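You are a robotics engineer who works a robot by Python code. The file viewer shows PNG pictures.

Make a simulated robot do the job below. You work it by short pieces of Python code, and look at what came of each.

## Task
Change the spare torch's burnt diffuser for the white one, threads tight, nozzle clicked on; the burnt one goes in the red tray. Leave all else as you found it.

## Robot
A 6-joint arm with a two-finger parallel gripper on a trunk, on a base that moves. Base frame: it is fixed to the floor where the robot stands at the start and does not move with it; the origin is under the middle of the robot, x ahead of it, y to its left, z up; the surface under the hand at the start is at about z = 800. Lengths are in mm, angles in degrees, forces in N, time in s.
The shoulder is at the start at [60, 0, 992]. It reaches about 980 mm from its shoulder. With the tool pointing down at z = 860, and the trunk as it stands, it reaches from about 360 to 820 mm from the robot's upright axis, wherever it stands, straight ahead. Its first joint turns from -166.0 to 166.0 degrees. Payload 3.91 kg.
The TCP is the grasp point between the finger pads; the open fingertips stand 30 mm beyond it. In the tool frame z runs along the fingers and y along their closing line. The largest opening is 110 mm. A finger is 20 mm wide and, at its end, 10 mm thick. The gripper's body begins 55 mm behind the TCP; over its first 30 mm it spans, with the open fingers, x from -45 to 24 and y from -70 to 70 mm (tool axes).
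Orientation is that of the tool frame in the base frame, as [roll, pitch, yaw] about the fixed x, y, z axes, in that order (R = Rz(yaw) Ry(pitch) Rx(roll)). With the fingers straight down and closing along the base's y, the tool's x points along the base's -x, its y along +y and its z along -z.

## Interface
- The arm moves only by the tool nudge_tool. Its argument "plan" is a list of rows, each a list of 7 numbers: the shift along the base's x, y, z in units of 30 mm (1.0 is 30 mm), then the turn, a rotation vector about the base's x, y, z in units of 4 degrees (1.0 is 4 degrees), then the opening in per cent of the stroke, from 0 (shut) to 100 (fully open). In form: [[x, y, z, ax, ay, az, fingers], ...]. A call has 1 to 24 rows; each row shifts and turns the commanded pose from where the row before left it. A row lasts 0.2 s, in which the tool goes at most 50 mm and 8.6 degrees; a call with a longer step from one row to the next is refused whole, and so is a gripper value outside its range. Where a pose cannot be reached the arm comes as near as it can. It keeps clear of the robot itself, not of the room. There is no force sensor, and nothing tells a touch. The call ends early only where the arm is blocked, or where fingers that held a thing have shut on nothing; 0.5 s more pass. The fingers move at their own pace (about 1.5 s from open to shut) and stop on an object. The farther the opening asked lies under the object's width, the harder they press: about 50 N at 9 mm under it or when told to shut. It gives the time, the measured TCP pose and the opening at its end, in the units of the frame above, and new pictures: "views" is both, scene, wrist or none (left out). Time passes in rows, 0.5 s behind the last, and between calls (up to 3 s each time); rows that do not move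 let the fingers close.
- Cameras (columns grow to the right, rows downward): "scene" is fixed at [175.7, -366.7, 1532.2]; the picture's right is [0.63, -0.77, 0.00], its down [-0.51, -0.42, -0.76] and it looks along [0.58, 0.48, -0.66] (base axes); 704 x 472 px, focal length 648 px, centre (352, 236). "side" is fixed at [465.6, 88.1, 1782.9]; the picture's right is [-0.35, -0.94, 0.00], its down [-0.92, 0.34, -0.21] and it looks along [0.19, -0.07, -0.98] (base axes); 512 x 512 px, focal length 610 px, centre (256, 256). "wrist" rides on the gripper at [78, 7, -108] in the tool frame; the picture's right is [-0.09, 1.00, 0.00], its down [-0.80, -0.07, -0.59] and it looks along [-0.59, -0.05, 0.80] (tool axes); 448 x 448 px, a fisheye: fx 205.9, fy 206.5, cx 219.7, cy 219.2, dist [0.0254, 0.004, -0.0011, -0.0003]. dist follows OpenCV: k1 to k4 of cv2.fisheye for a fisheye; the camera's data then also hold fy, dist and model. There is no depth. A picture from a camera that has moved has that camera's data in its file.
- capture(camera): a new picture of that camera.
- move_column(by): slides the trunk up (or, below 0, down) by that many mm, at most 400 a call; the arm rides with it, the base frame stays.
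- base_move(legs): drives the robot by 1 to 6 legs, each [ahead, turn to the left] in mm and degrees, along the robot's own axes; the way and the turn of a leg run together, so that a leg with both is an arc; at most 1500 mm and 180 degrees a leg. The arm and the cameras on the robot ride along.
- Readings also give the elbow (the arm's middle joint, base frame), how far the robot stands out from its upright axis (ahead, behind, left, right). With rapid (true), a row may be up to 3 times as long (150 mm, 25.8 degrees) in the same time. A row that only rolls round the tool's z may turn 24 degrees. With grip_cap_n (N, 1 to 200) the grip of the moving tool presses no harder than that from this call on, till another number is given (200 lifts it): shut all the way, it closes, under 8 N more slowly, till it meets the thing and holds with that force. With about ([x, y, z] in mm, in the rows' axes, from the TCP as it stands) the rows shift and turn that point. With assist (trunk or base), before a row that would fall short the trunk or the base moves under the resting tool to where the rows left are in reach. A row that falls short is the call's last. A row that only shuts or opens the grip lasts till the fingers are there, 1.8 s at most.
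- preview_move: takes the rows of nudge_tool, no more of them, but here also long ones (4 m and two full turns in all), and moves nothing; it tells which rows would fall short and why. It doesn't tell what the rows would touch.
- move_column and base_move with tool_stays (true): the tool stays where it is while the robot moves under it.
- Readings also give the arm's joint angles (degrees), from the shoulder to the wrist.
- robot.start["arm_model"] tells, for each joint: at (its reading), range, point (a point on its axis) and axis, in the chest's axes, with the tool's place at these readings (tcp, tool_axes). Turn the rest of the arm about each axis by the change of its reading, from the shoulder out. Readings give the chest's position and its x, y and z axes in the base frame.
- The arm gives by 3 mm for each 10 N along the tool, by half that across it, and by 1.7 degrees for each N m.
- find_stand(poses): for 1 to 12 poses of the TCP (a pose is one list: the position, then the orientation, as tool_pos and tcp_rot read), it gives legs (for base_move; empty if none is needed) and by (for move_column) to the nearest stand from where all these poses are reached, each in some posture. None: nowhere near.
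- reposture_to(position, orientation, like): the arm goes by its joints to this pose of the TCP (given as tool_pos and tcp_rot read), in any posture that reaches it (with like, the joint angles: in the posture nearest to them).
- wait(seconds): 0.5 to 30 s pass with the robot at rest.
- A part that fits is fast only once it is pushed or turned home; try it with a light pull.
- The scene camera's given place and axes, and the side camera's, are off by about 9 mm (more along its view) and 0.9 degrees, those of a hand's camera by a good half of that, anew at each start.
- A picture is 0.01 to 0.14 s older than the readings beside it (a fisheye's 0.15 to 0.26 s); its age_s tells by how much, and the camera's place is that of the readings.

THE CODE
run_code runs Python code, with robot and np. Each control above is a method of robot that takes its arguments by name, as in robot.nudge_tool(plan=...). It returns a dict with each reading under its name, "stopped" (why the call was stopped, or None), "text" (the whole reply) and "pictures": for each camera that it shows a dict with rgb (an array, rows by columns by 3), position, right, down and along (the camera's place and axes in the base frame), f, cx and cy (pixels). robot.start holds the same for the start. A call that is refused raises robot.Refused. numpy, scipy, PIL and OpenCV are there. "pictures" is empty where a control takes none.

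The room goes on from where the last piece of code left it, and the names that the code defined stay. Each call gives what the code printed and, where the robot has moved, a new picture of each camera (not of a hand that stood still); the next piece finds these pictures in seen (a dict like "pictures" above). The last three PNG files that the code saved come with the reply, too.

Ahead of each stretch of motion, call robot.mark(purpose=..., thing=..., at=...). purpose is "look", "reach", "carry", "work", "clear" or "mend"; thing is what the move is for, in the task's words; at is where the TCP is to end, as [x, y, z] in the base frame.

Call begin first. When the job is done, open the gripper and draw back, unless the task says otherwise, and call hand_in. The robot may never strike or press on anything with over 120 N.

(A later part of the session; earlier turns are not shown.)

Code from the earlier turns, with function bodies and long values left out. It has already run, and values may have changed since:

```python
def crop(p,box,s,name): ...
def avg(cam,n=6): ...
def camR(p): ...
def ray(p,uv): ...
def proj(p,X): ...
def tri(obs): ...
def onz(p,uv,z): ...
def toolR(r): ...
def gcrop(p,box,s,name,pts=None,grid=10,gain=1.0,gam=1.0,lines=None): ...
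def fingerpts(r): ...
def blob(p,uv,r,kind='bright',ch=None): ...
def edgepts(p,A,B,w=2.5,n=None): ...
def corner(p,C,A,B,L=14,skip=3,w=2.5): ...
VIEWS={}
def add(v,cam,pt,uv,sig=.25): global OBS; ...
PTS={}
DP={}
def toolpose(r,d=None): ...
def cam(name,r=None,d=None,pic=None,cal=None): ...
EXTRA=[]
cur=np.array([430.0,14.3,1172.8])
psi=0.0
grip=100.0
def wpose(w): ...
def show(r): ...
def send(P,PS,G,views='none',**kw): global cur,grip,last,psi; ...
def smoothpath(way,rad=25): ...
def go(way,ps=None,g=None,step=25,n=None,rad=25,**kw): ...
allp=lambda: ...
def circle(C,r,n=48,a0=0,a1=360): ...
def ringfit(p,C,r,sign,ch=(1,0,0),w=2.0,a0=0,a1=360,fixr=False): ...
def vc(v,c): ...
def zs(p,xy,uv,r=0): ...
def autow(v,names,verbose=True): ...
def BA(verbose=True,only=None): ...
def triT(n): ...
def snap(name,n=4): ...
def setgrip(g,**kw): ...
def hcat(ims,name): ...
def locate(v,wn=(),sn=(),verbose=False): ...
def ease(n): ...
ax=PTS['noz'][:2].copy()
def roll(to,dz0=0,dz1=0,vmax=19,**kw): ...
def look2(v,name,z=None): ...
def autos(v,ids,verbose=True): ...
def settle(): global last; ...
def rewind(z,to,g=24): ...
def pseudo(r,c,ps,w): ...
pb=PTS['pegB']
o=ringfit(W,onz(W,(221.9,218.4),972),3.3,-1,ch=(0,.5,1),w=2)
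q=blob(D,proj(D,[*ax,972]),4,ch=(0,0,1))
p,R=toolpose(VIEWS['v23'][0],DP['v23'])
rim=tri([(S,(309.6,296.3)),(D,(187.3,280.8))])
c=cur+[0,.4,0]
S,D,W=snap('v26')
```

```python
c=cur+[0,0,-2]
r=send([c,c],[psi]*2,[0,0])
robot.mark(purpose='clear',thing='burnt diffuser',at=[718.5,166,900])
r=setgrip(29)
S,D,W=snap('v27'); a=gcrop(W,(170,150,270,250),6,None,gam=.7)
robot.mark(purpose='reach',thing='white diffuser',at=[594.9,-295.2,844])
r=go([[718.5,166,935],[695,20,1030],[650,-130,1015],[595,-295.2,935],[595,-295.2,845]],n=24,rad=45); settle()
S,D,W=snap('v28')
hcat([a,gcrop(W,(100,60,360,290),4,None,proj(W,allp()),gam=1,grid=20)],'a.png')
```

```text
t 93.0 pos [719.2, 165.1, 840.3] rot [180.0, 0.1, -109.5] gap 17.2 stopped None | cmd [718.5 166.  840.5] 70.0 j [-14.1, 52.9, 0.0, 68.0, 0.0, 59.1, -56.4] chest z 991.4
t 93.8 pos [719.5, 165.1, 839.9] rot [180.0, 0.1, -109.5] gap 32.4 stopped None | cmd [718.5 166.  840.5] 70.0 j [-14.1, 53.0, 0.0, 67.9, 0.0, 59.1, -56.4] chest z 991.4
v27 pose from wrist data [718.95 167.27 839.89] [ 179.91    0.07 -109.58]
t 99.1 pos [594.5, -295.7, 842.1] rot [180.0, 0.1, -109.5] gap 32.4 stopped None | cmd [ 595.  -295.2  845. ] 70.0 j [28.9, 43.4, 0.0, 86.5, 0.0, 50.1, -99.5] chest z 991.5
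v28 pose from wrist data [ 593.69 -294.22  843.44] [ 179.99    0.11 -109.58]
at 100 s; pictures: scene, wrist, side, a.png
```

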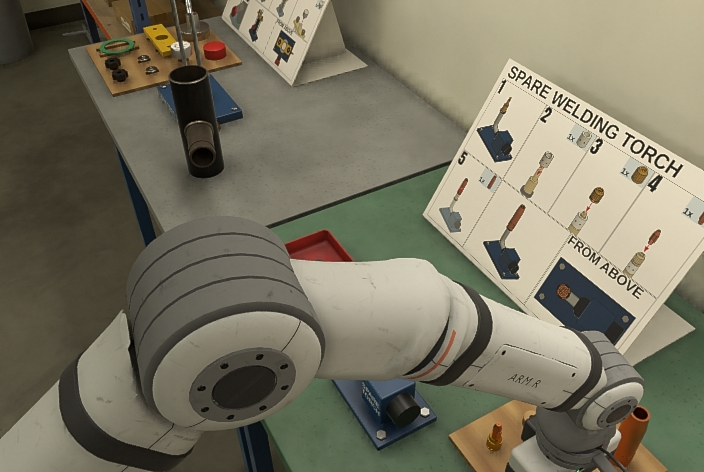

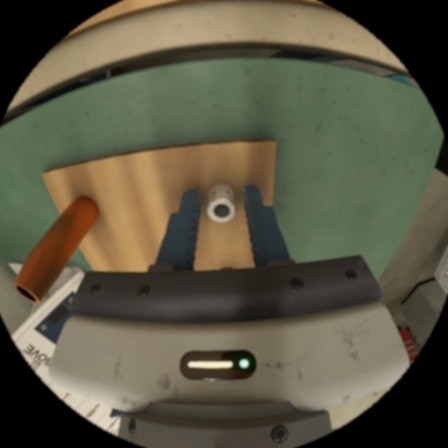

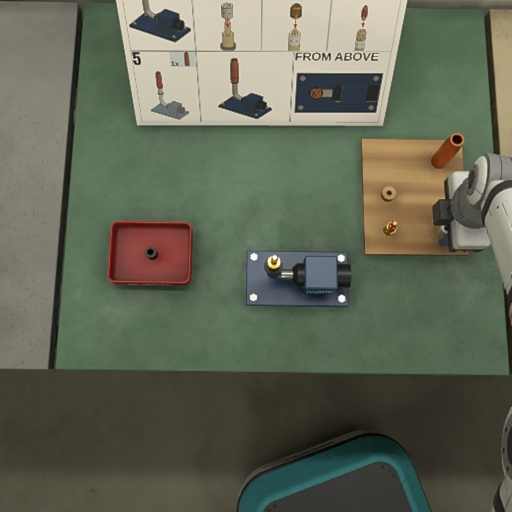

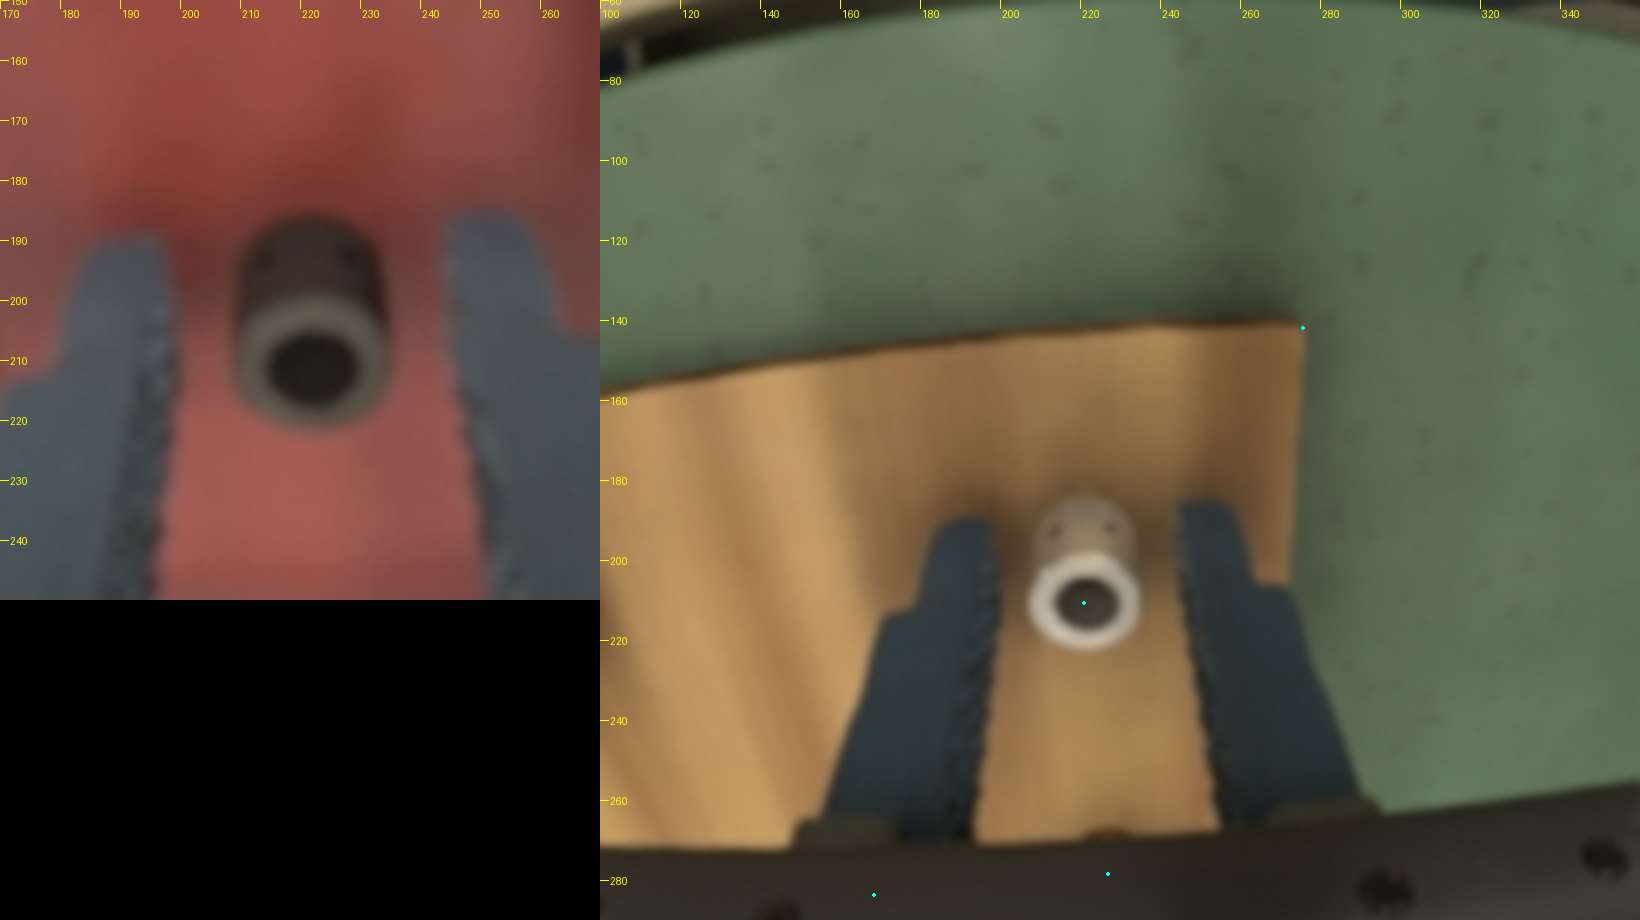

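```python
W=vc('v28','wrist'); o=ringfit(W,PTS['wd'],5.3,1,ch=(0,0,1)); print(o); add('v28','wrist','wd',o[0],.15)
o=ringfit(W,PTS['np'],7.7,1); print(o); add('v28','wrist','np',o[0],.4)
locate('v28',['c2'],[],True)
r=send([cur],[psi],[0],grip_cap_n=25)
S,D,W=snap('v29'); print(ringfit(cam('wrist',pic=W),[0,0,15],5.3,1,ch=(0,0,1)))
print('burnt',ringfit(cam('wrist',pic=VIEWS['v25'][1]['wrist']),[0,0,15],5.3,1,ch=(0,0,1)))
if 15<r['finger_gap']<20:
    robot.mark(purpose='carry',thing='white diffuser',at=[616.8,-2.3,977])
    r=go([[595,-295.2,935],[608,-130,1045],[616.9,-2.2,1050],[616.9,-2.2,1014]],n=20,rad=40); settle()
    S,D,W=snap('v30'); look2('v30','a.png'); print(ringfit(cam('wrist',pic=W),[0,0,15],5.3,1,ch=(0,0,1)))
    NEAR=['b1','b2','b3','b4','c0','c1','sock']
    locate('v30',NEAR,[]); locate('v25',NEAR,[]); locate('v24',NEAR[:6],[])
```

```text
(array([221.83, 211.15]), array([ 594.46, -294.74,  829.25]), np.float64(5.394457000117517), np.float64(0.0918691263910188))
(array([ 25.94, 293.89]), array([ 709.56, -335.81,  902.26]), np.float64(7.191996515895889), np.float64(0.3898851507212))
v28 c2 [ 41.35 174.17] [0.42 0.7 ]
v28 true [ 594.95 -295.25  843.3 ] drot [-0.03  0.02 -0.05] true-cmd [-0.05 -0.05 -1.7 ] max res 1.1
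t 101.0 pos [594.6, -295.6, 842.6] rot [179.9, 0.1, -109.5] gap 17.4 stopped None | cmd [ 595.  -295.2  845. ] 70.0 j [28.9, 43.5, 0.0, 86.3, 0.0, 50.2, -99.4] chest z 991.4
v29 pose from wrist data [ 595.35 -294.57  843.13] [ 179.93    0.1  -109.55]
(array([221.76, 211.69]), array([-1.05, -0.02, 15.  ]), np.float64(5.54967008041819), np.float64(0.102446117609084))
burnt (array([222.  , 211.33]), array([-0.78,  0.17, 15.  ]), np.float64(5.287329026436593), np.float64(0.0901678799921537))
t 105.5 pos [617.4, -1.8, 1012.4] rot [179.9, 0.1, -109.5] gap 17.4 stopped None | cmd [ 616.9   -2.2 1014. ] 70.0 j [0.2, 25.3, 0.0, 89.3, 0.0, 65.5, -70.7] chest z 991.4
v30 pose from wrist data [ 616.8    -0.98 1013.18] [ 180.     -0.02 -109.47]
(array([221.95, 211.59]), array([-0.99,  0.12, 15.  ]), np.float64(5.389965619948694), np.float64(0.22002294360171917))
v30 true [ 617.07   -2.49 1013.74] drot [-0.    0.   -0.07] true-cmd [ 0.17 -0.29 -0.26] max res 1.1
v25 true [ 616.81   -2.71 1015.46] drot [-0.02  0.   -0.05] true-cmd [-0.09 -0.71 -0.54] max res 0.7
v24 true [616.18  -3.11 977.06] drot [-0.02 -0.03 -0.07] true-cmd [-0.72 -1.11 -0.44] max res 0.9
at 106 s; pictures: scene, wrist, side, a.png
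```

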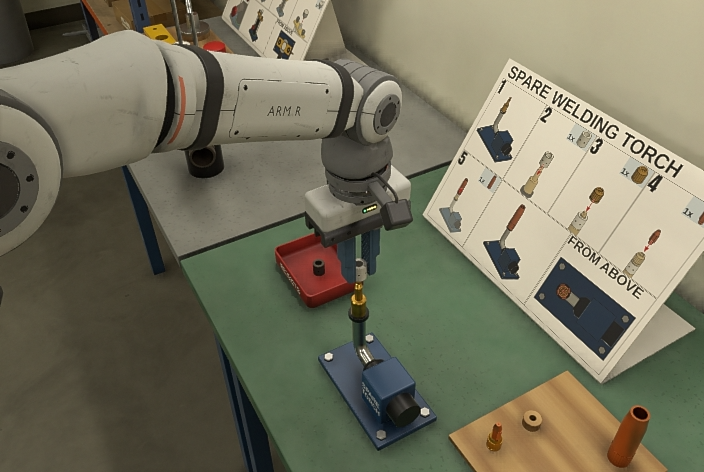

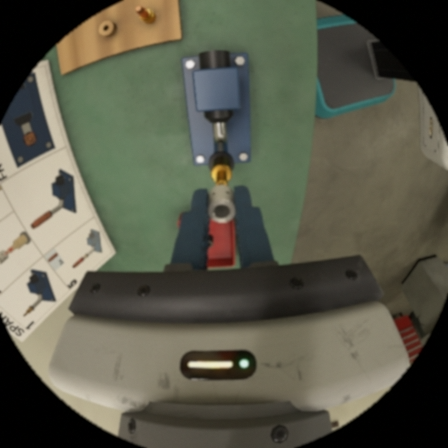

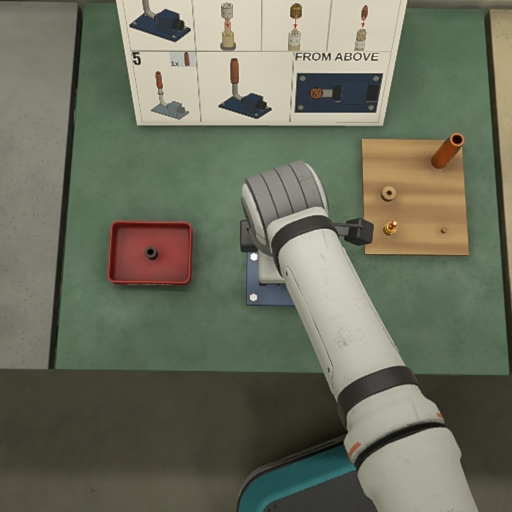

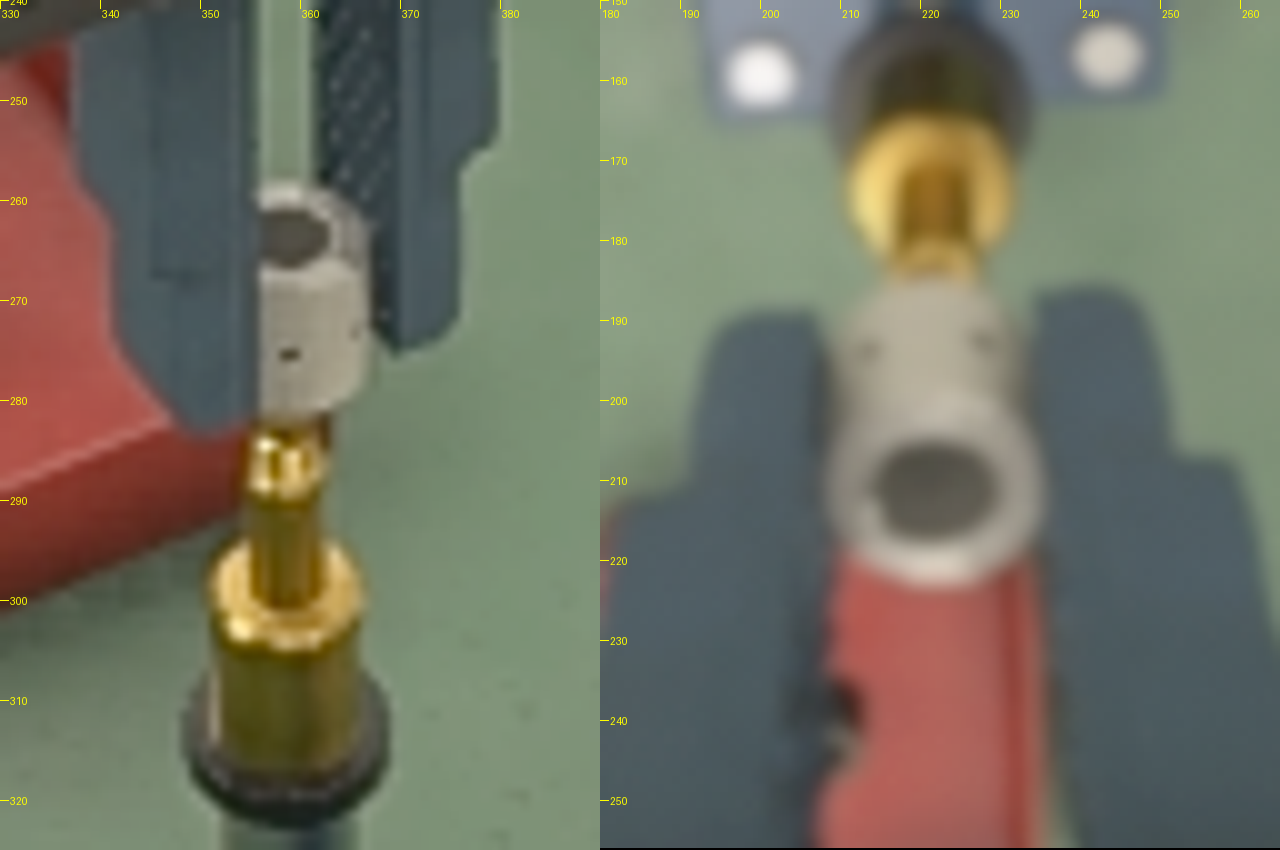

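```python
r=go([[616.6,-2.3,1008],[616.6,-2.3,974.8]],n=10,rad=3); settle()
S,D,W=snap('v31'); look2('v31','a.png'); locate('v31',NEAR[:6],[])
```

```text
t 108.4 pos [616.0, -2.7, 974.0] rot [179.9, 0.2, -109.5] gap 17.4 stopped None | cmd [616.6  -2.3 974.8] 70.0 j [0.3, 27.2, 0.0, 92.6, 0.2, 60.2, -70.9] chest z 991.4
v31 pose from wrist data [616.58  -0.98 974.23] [ 179.92    0.17 -109.62]
v31 true [616.52  -2.55 974.68] drot [-0.02 -0.01 -0.02] true-cmd [-0.08 -0.25 -0.12] max res 0.6
at 109 s; pictures: scene, wrist, side, a.png
```

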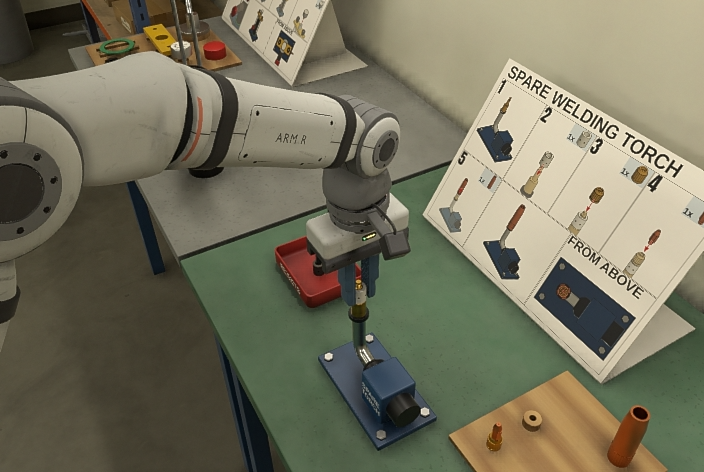

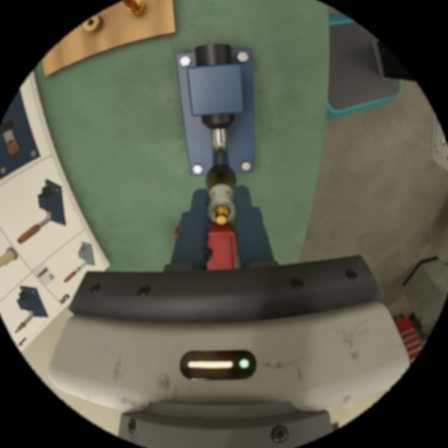

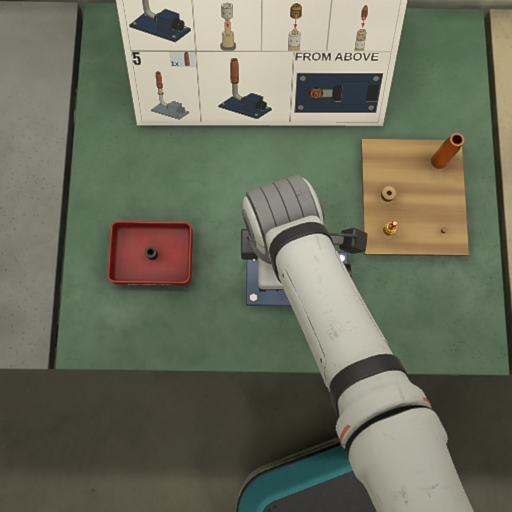

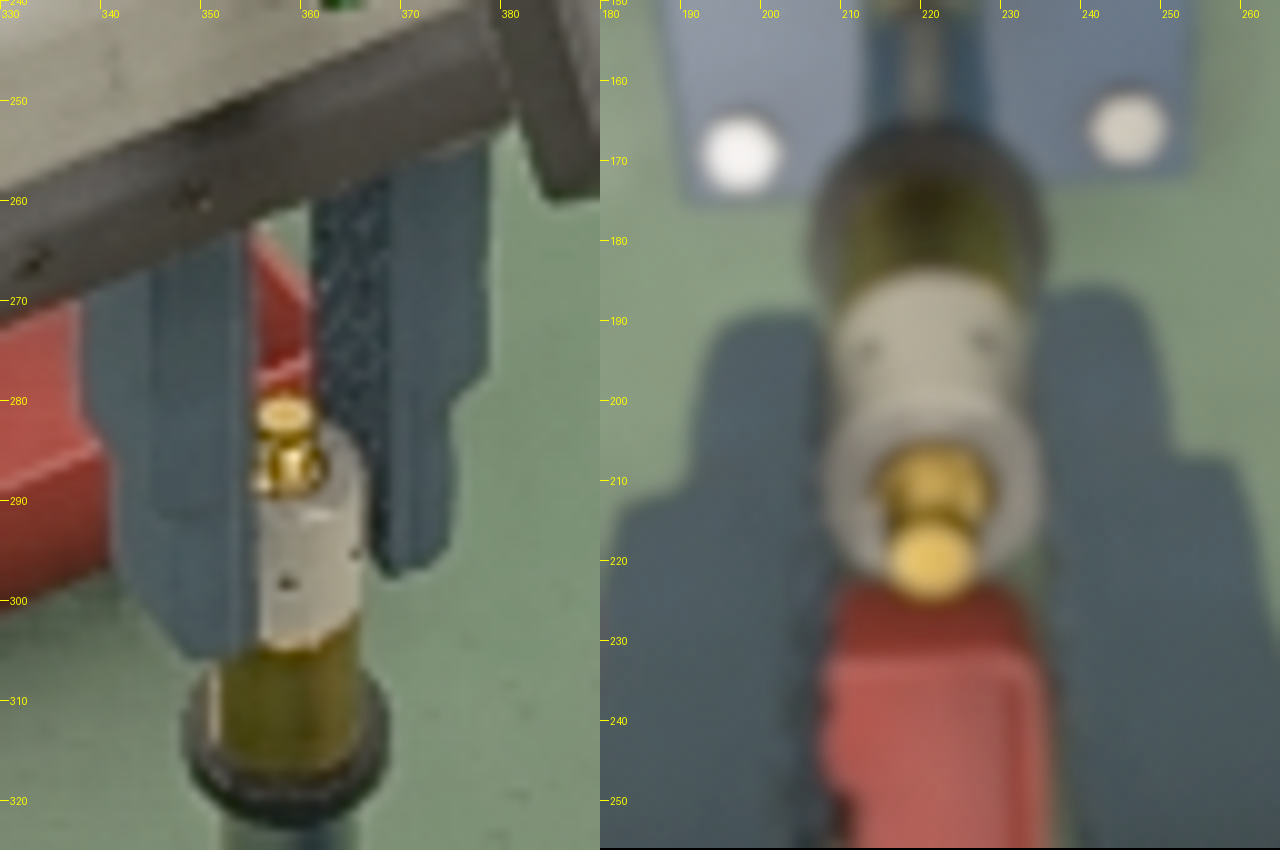

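```python
robot.mark(purpose='work',thing='white diffuser',at=[616.6,-2.3,973])
c=cur+[0,0,-2.0]
r=send([c,c],[psi]*2,[0,0])
S,D,W=snap('v32'); locate('v32',NEAR[:6],[])
robot.mark(purpose='clear',thing='white diffuser',at=[616.6,-2.3,1020])
r=setgrip(29)
S,D,W=snap('v33'); look2('v33','a.png')
robot.mark(purpose='reach',thing='tip holder',at=[626.3,-211,842])
r=go([[616.6,-2.3,1050],[623,-140,1030],[626.4,-211.2,945],[626.4,-211.2,842.6]],n=20,rad=32); settle()
S,D,W=snap('v34'); p=locate('v34',['sock','c1'],[])
gcrop(W,(185,170,260,250),8,'b.png',proj(W,circle([*pb[:2],808.6],8.7,25)),gam=.7)
```

```text
t 109.3 pos [616.1, -2.3, 972.7] rot [180.0, 0.2, -109.5] gap 17.4 stopped None | cmd [616.6  -2.3 972.8] 70.0 j [0.3, 27.2, 0.0, 92.8, 0.1, 60.0, -70.8] chest z 991.5
v32 pose from wrist data [616.49  -0.92 973.84] [ 179.99    0.17 -109.62]
v32 true [616.25  -2.47 974.1 ] drot [-0.02 -0.01 -0.02] true-cmd [-0.35 -0.17  1.3 ] max res 0.7
t 110.1 pos [616.3, -2.8, 971.4] rot [180.0, 0.2, -109.5] gap 32.5 stopped None | cmd [616.6  -2.3 972.8] 70.0 j [0.3, 27.2, 0.0, 93.0, 0.1, 59.8, -70.9] chest z 991.4
v33 pose from wrist data [615.56  -2.62 972.26] [-179.92    0.11 -109.5 ]
t 114.5 pos [624.2, -209.8, 841.9] rot [180.0, 0.2, -109.5] gap 32.5 stopped None | cmd [ 626.4 -211.2  842.6] 70.0 j [20.5, 42.5, 0.0, 88.4, 0.1, 49.1, -91.1] chest z 991.4
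v34 pose from wrist data [ 625.24 -209.54  842.2 ] [-179.88    0.28 -109.49]
v34 true [ 625.62 -210.44  842.45] drot [ 0.   -0.    0.01] true-cmd [-0.78  0.76 -0.15] max res 0.2
at 115 s; pictures: scene, wrist, side, a.png, b.png
```

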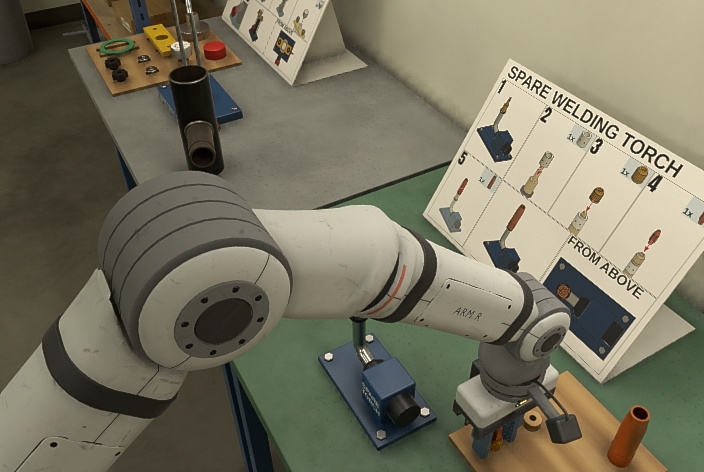

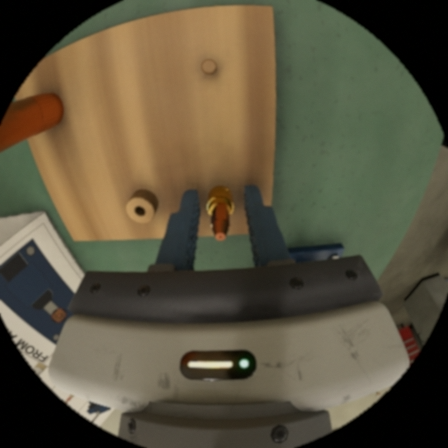

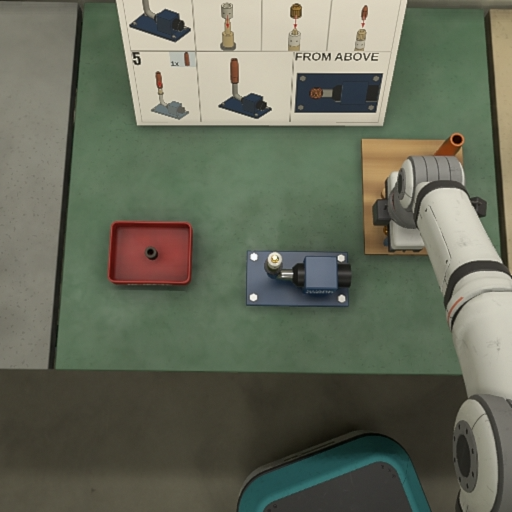

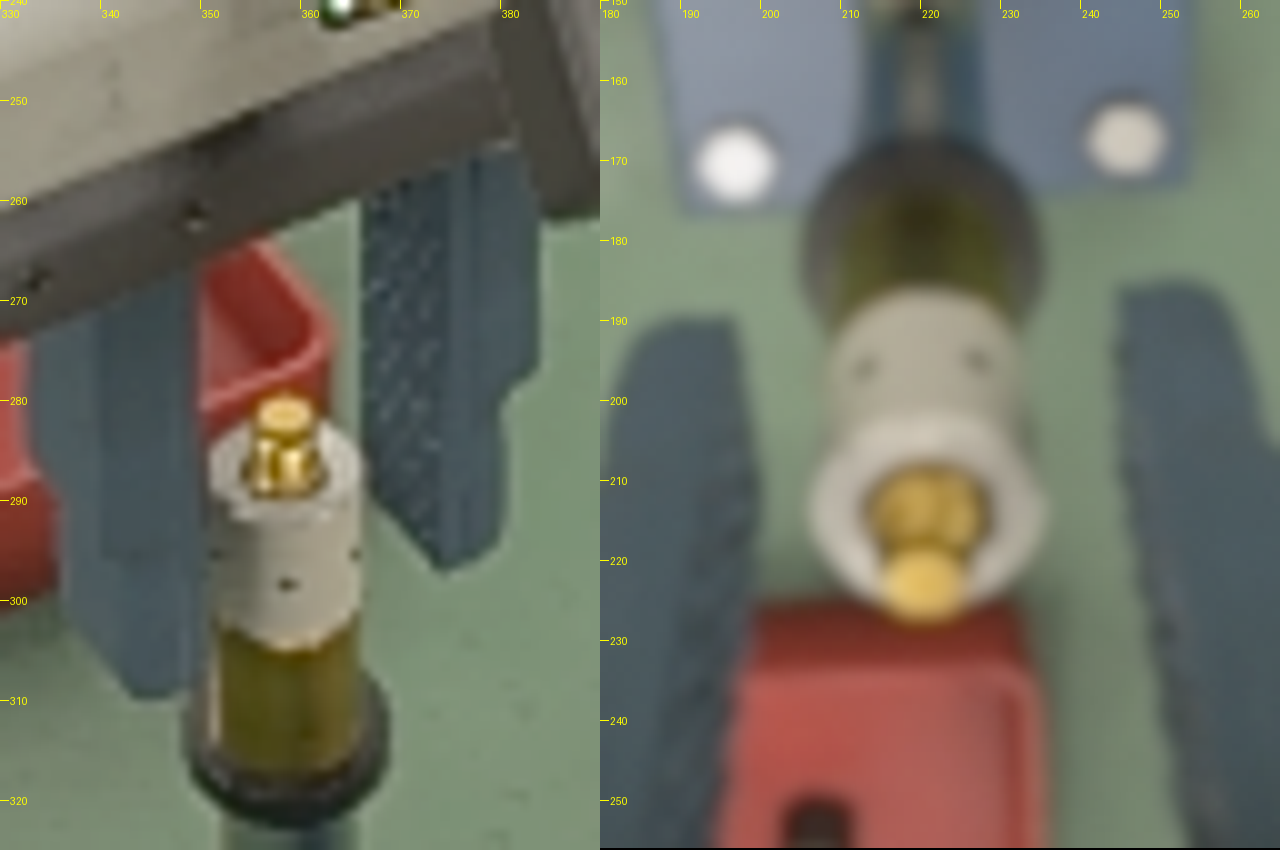

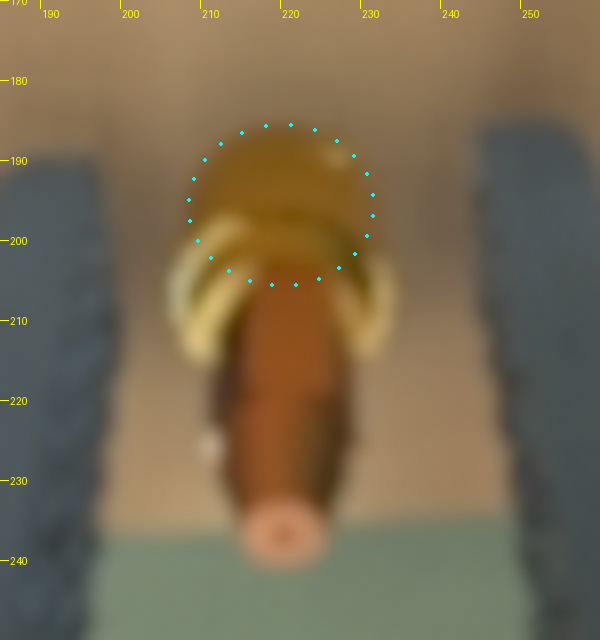

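```python
c=cur+[.7,-.8,-.6]
r=send([c,c],[psi]*2,[29,0],grip_cap_n=200)
S,D,W=snap('v35'); p=locate('v35',['sock','c1'],[]); a=gcrop(W,(185,170,260,250),8,None,gam=.7)
if 15<r['finger_gap']<20:
    robot.mark(purpose='carry',thing='tip holder',at=[616.8,-2.3,999])
    r=go(cur+[0,0,22],n=3)
    r=go([[626.8,-212,945],[622,-120,1045],[616.8,-2.3,1050],[616.8,-2.3,1012]],ps=164,n=19,rad=35); settle()
    S,D,W=snap('v36'); look2('v36','b.png'); FAR=['b1','b2','b3','sock','c0','c3']; locate('v36',FAR,[])
a.save('a.png')
```

```text
t 115.9 pos [626.2, -212.1, 840.8] rot [180.0, 0.2, -109.5] gap 16.9 stopped None | cmd [ 627.1 -212.   842. ] 70.0 j [20.6, 42.8, 0.0, 88.0, 0.1, 49.2, -91.1] chest z 991.4
v35 pose from wrist data [ 625.87 -211.18  840.46] [-179.98    0.18 -109.55]
v35 true [ 626.64 -211.51  841.26] drot [ 0.   -0.    0.01] true-cmd [-0.46  0.49 -0.74] max res 0.1
t 116.9 pos [626.5, -212.9, 863.5] rot [180.0, 0.2, -109.5] gap 16.9 stopped None | cmd [ 627.1 -212.   864. ] 70.0 j [20.7, 41.1, 0.0, 87.3, 0.1, 51.6, -91.3] chest z 991.4
t 121.2 pos [615.3, -2.7, 1012.7] rot [180.0, 0.2, -15.7] gap 16.9 stopped None | cmd [ 616.8   -2.3 1012. ] 164.0 j [0.4, 25.2, 0.0, 89.5, 0.0, 65.5, -164.7] chest z 991.4
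v36 pose from wrist data [ 615.23   -2.32 1011.24] [179.96   0.25 -15.76]
v36 true [ 616.34   -3.6  1012.25] drot [ 0.   -0.01 -0.  ] true-cmd [-0.46 -1.3   0.25] max res 0.6
at 122 s; pictures: scene, wrist, side, b.png, a.png
```

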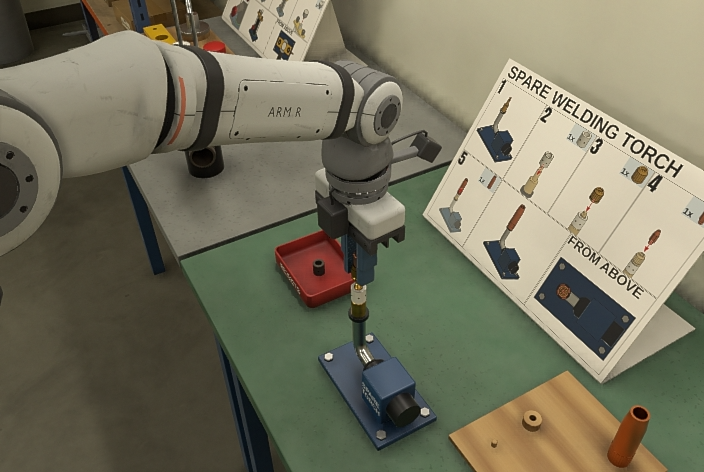

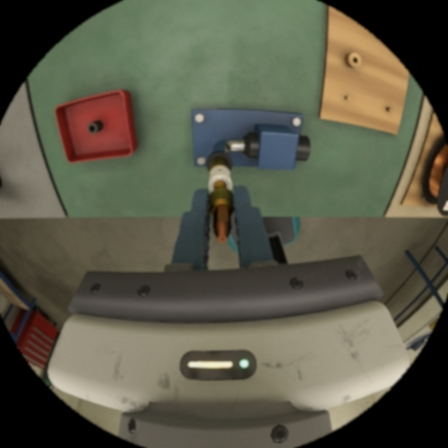

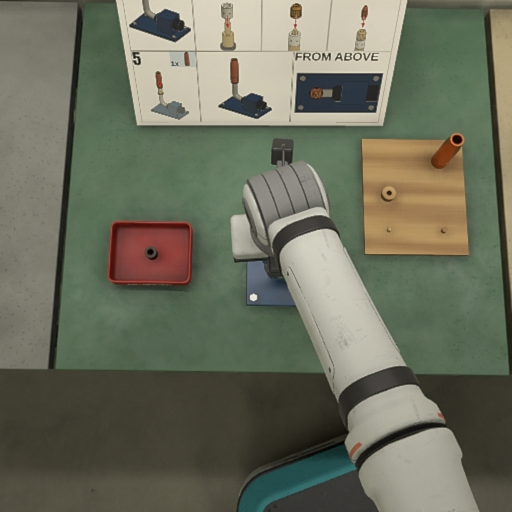

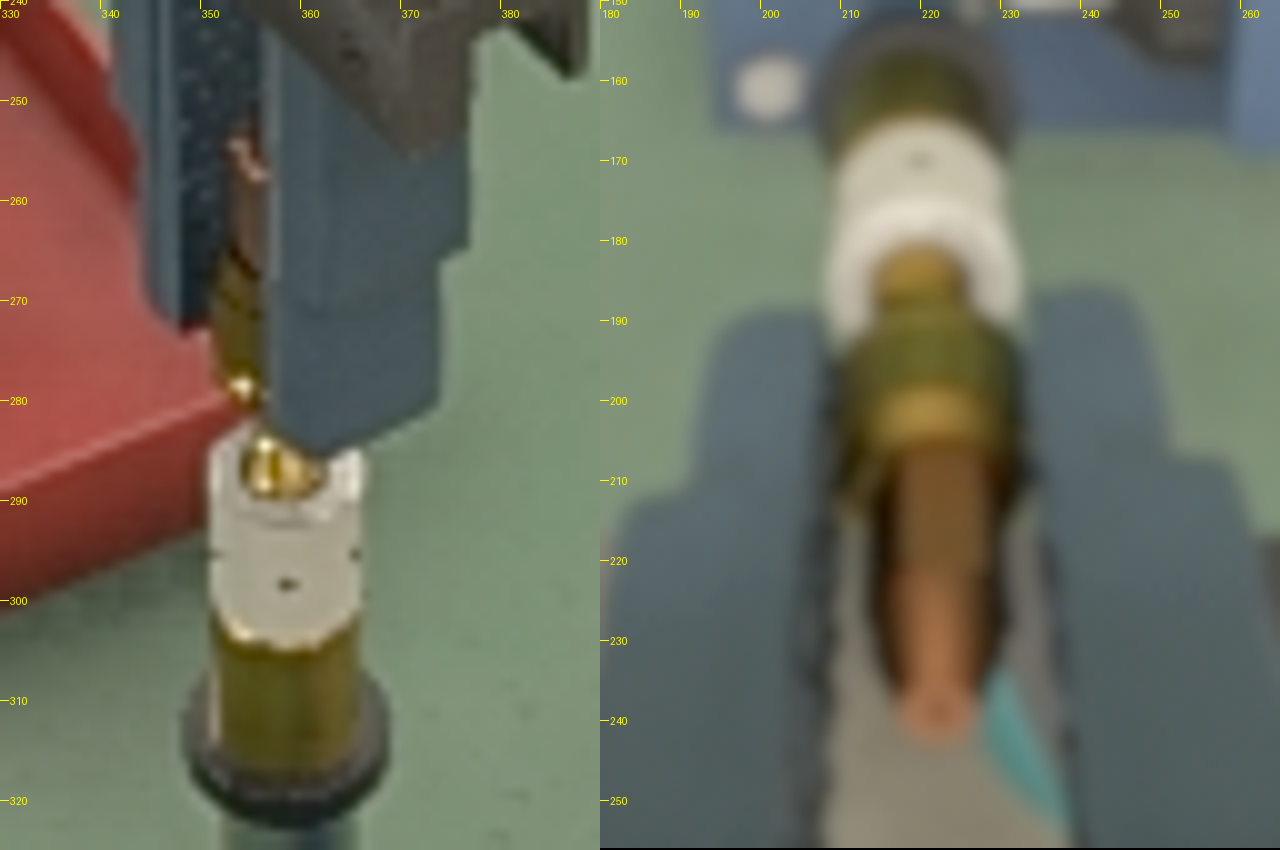

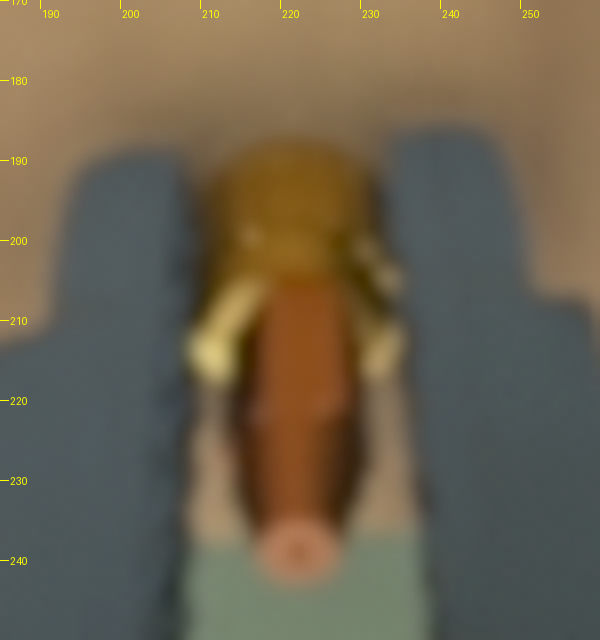

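```python
r=go([[617.1,-1.3,1008],[617.1,-1.5,996.3]],n=6,rad=2); settle()
S,D,W=snap('v37'); look2('v37','a.png'); locate('v37',FAR,[])
```

```text
t 123.0 pos [617.2, -1.6, 998.9] rot [180.0, 0.1, -15.7] gap 16.9 stopped None | cmd [617.1  -1.5 996.3] 164.0 j [0.2, 26.1, 0.0, 90.4, -0.1, 63.7, -164.5] chest z 991.5
v37 pose from wrist data [617.22  -2.27 999.1 ] [179.91   0.23 -15.73]
v37 true [617.43  -2.5  998.57] drot [-0.01 -0.   -0.01] true-cmd [ 0.33 -1.    2.27] max res 0.8
at 124 s; pictures: scene, wrist, side, a.png
```

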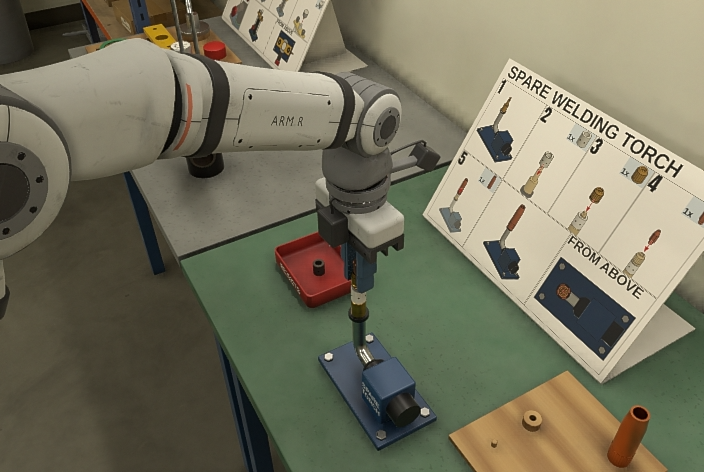

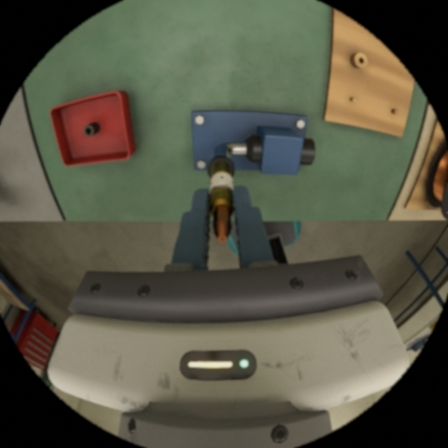

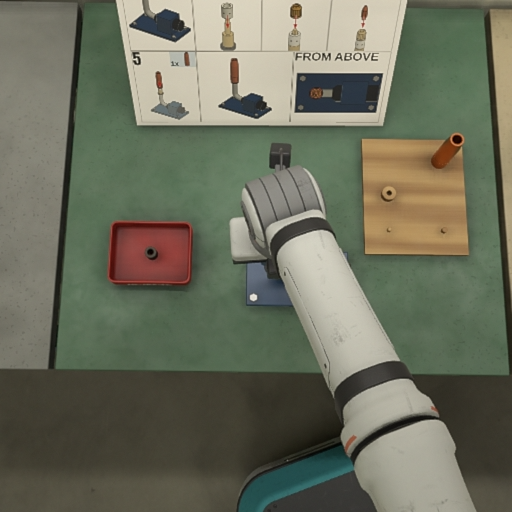

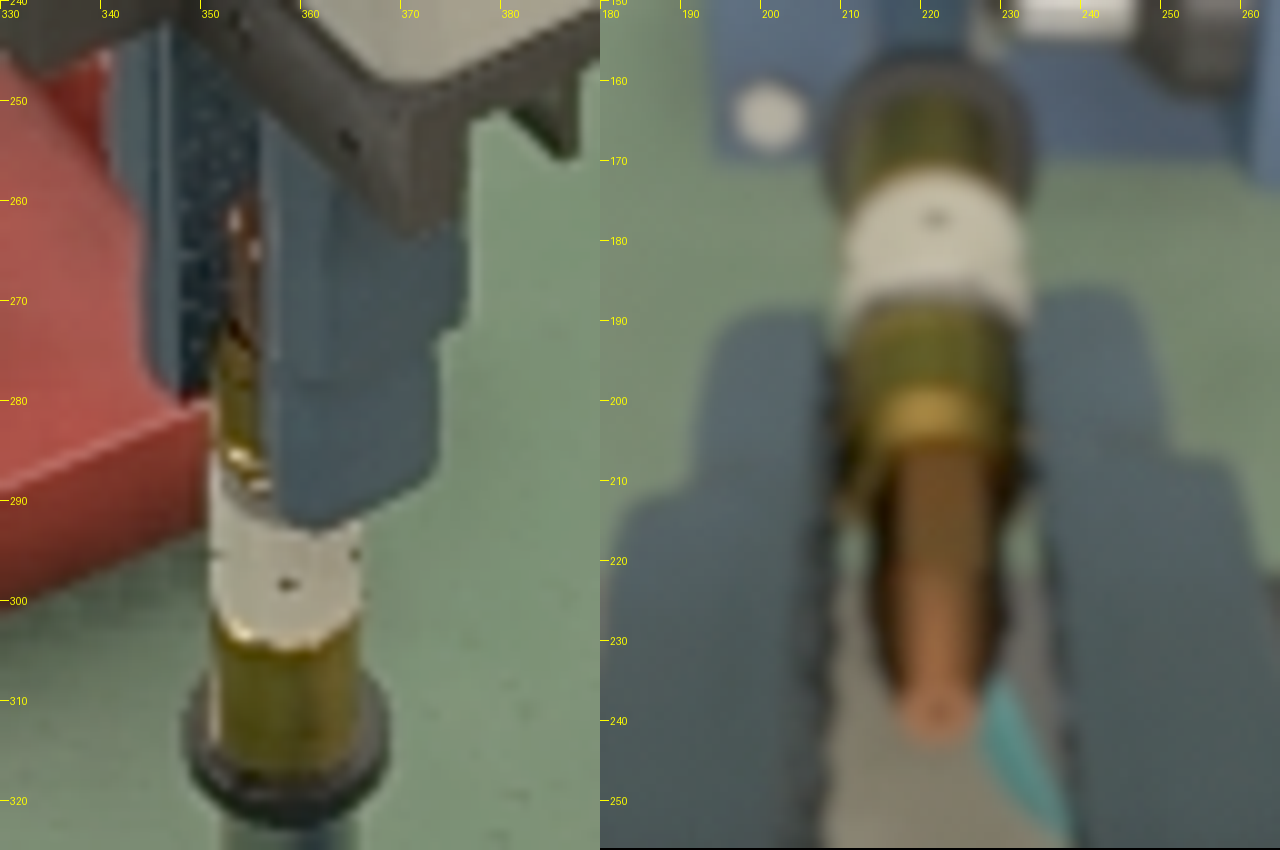

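```python
robot.mark(purpose='work',thing='tip holder',at=[617,-2.3,993.5])
def tipz(v):
    S=vc(v,'scene'); q=blob(S,(358.3,257.5),4.5,ch=(1,-.3,0)); print(v,'tip top',q,round(zs(S,ax,q),2))
r=roll(-165,0,-.6); settle()
S,D,W=snap('v38'); look2('v38','a.png'); locate('v38',FAR,['Tb0','Tb1']); tipz('v38'); tipz('v9'); tipz('v18')
```

```text
t 128.0 pos [615.8, -2.8, 997.5] rot [180.0, 0.0, 15.7] gap 16.9 stopped None | cmd [617.1  -1.5 995.7] -165.0 j [0.2, 26.0, 0.0, 90.6, -0.1, 63.3, 164.3] chest z 991.3
v38 pose from wrist data [616.31  -1.26 998.26] [179.97   0.05  15.33]
v38 true [617.54  -1.9  997.64] drot [-0.09 -0.02 -0.05] true-cmd [ 0.44 -0.4   1.94] max res 1.1
v38 tip top [358.26 256.9 ] 1011.2
v9 tip top [358.27 259.15] 1007.55
v18 tip top [358.35 256.34] 1012.1
at 129 s; pictures: scene, wrist, side, a.png
```

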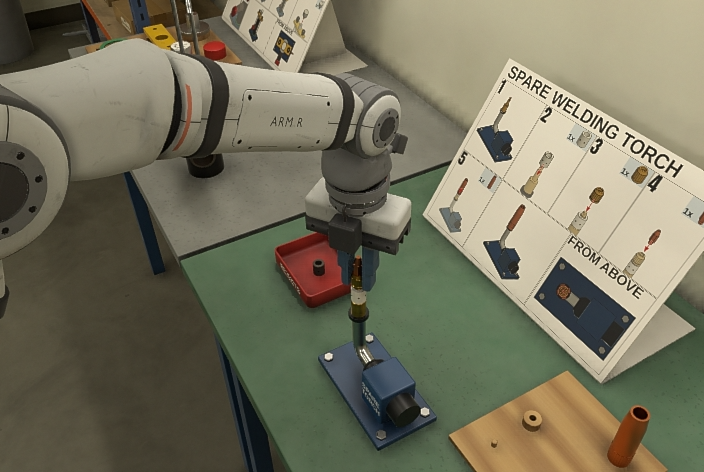

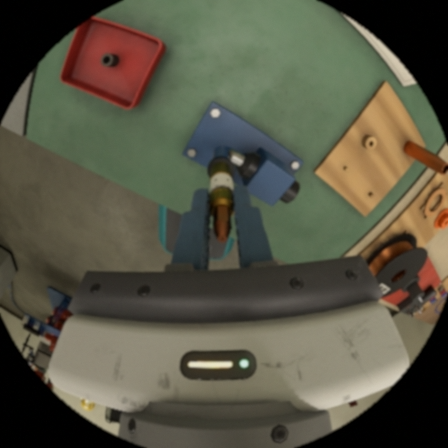

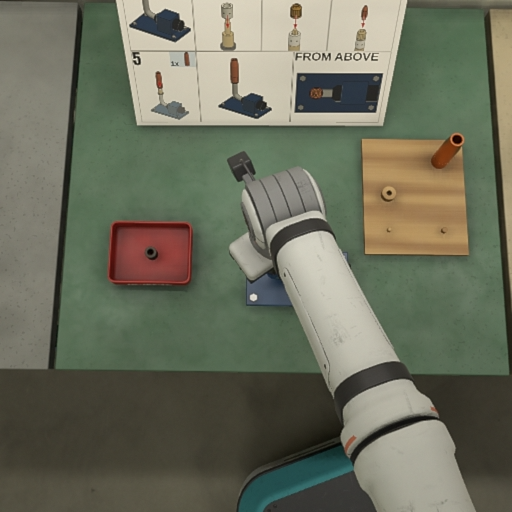

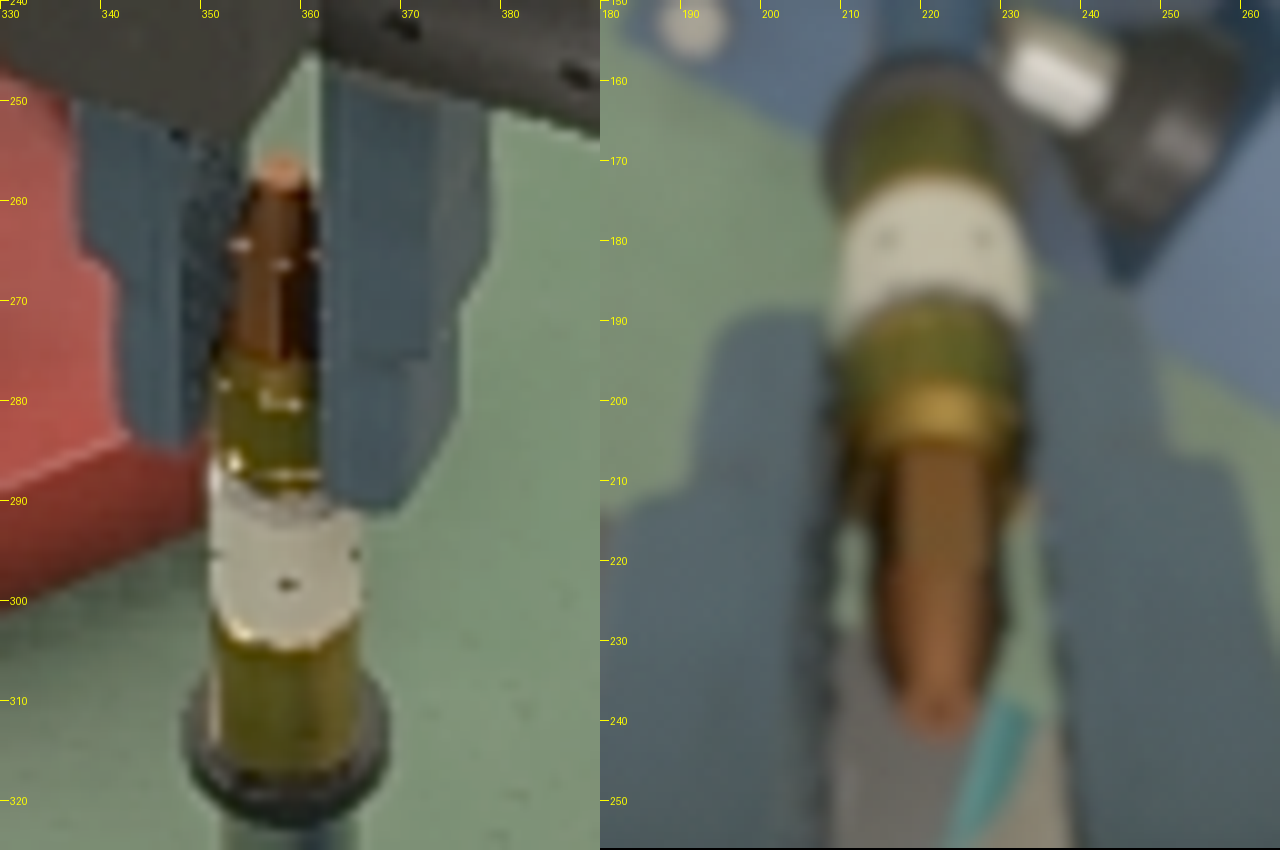

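```python
def rewind(c,to,g=24):
    c=np.array(c,float); send([c,c],[psi,psi],[grip,g]); roll(to,vmax=23.5); return setgrip(0)
r=rewind([617.0,-1.9,997.2],164.5)
S,D,W=snap('v39'); locate('v39',FAR,[])
r=roll(-165.5,-.8,-.5); settle()
S,D,W=snap('v40'); look2('v40','a.png'); locate('v40',FAR,['Tb0','Tb1']); tipz('v40')
r=rewind([617.0,-1.9,996.0],164.5)
S,D,W=snap('v41'); locate('v41',FAR,[]); look2('v41','b.png')
r=roll(-165.5,-.8,-.5); settle()
S,D,W=snap('v42'); look2('v42','c.png'); locate('v42',FAR,['Tb0','Tb1']); tipz('v42')
```

```text
t 129.4 pos [616.0, -2.8, 997.2] rot [180.0, 0.0, 15.6] gap 26.5 stopped None | cmd [617.   -1.9 997.2] -165.0 j [0.2, 26.0, 0.0, 90.7, -0.1, 63.3, 164.4] chest z 991.2
t 133.4 pos [617.0, -2.7, 995.9] rot [-179.9, 0.1, -15.0] gap 26.5 stopped None | cmd [617.   -1.9 997.2] 164.5 j [0.2, 26.0, 0.0, 90.8, 0.1, 63.2, -165.4] chest z 991.2
t 134.2 pos [617.3, -3.1, 995.6] rot [-179.9, 0.1, -15.0] gap 16.7 stopped None | cmd [617.   -1.9 997.2] 164.5 j [0.3, 26.1, 0.0, 90.7, 0.1, 63.2, -165.4] chest z 991.2
v39 pose from wrist data [616.99  -0.65 996.24] [-179.87    0.17  -14.99]
v39 true [617.62  -2.52 996.38] drot [ 0.01 -0.01  0.04] true-cmd [ 0.62 -0.62 -0.82] max res 0.8
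t 138.9 pos [616.6, -2.2, 994.4] rot [-179.9, 0.0, 14.9] gap 16.4 stopped None | cmd [617.   -1.9 995.9] -165.5 j [0.2, 26.1, 0.0, 90.9, 0.1, 63.0, 164.8] chest z 991.2
v40 pose from wrist data [616.99  -0.97 995.06] [-179.84    0.11   14.84]
v40 true [617.46  -2.06 995.42] drot [-0.03 -0.02 -0.  ] true-cmd [ 0.46 -0.16 -0.48] max res 1.0
v40 tip top [358.08 257.3 ] 1010.6
t 140.0 pos [616.5, -0.3, 996.0] rot [-179.9, 0.0, 14.8] gap 26.9 stopped None | cmd [617.   -1.9 996. ] -165.5 j [0.1, 26.0, 0.0, 90.9, 0.1, 63.1, 165.0] chest z 991.3
t 143.9 pos [616.4, -2.6, 995.5] rot [179.8, 0.3, -15.3] gap 26.9 stopped None | cmd [617.   -1.9 996. ] 164.5 j [0.2, 26.2, 0.0, 90.8, -0.1, 63.3, -165.0] chest z 991.2
t 144.7 pos [616.4, -2.5, 995.4] rot [180.0, 0.2, -15.3] gap 17.1 stopped None | cmd [617.   -1.9 996. ] 164.5 j [0.2, 26.2, 0.0, 90.7, 0.0, 63.3, -164.9] chest z 991.2
v41 pose from wrist data [616.08  -1.16 995.63] [179.84   0.33 -15.25]
v41 true [617.23  -2.36 995.13] drot [ 0.01 -0.01 -0.02] true-cmd [ 0.23 -0.46 -0.87] max res 0.9
t 149.4 pos [617.1, -1.8, 993.4] rot [-180.0, -0.2, 14.7] gap 17.0 stopped None | cmd [617.   -1.9 994.7] -165.5 j [0.2, 26.0, 0.0, 91.2, 0.0, 62.5, 165.1] chest z 991.2
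v42 pose from wrist data [616.15  -1.69 993.96] [179.95  -0.17  14.67]
v42 true [617.33  -1.77 994.07] drot [-0.03 -0.02 -0.06] true-cmd [ 0.33  0.13 -0.63] max res 2.3
v42 tip top [358.25 258.08] 1009.3
at 150 s; pictures: scene, wrist, side, a.png, b.png, c.png
```

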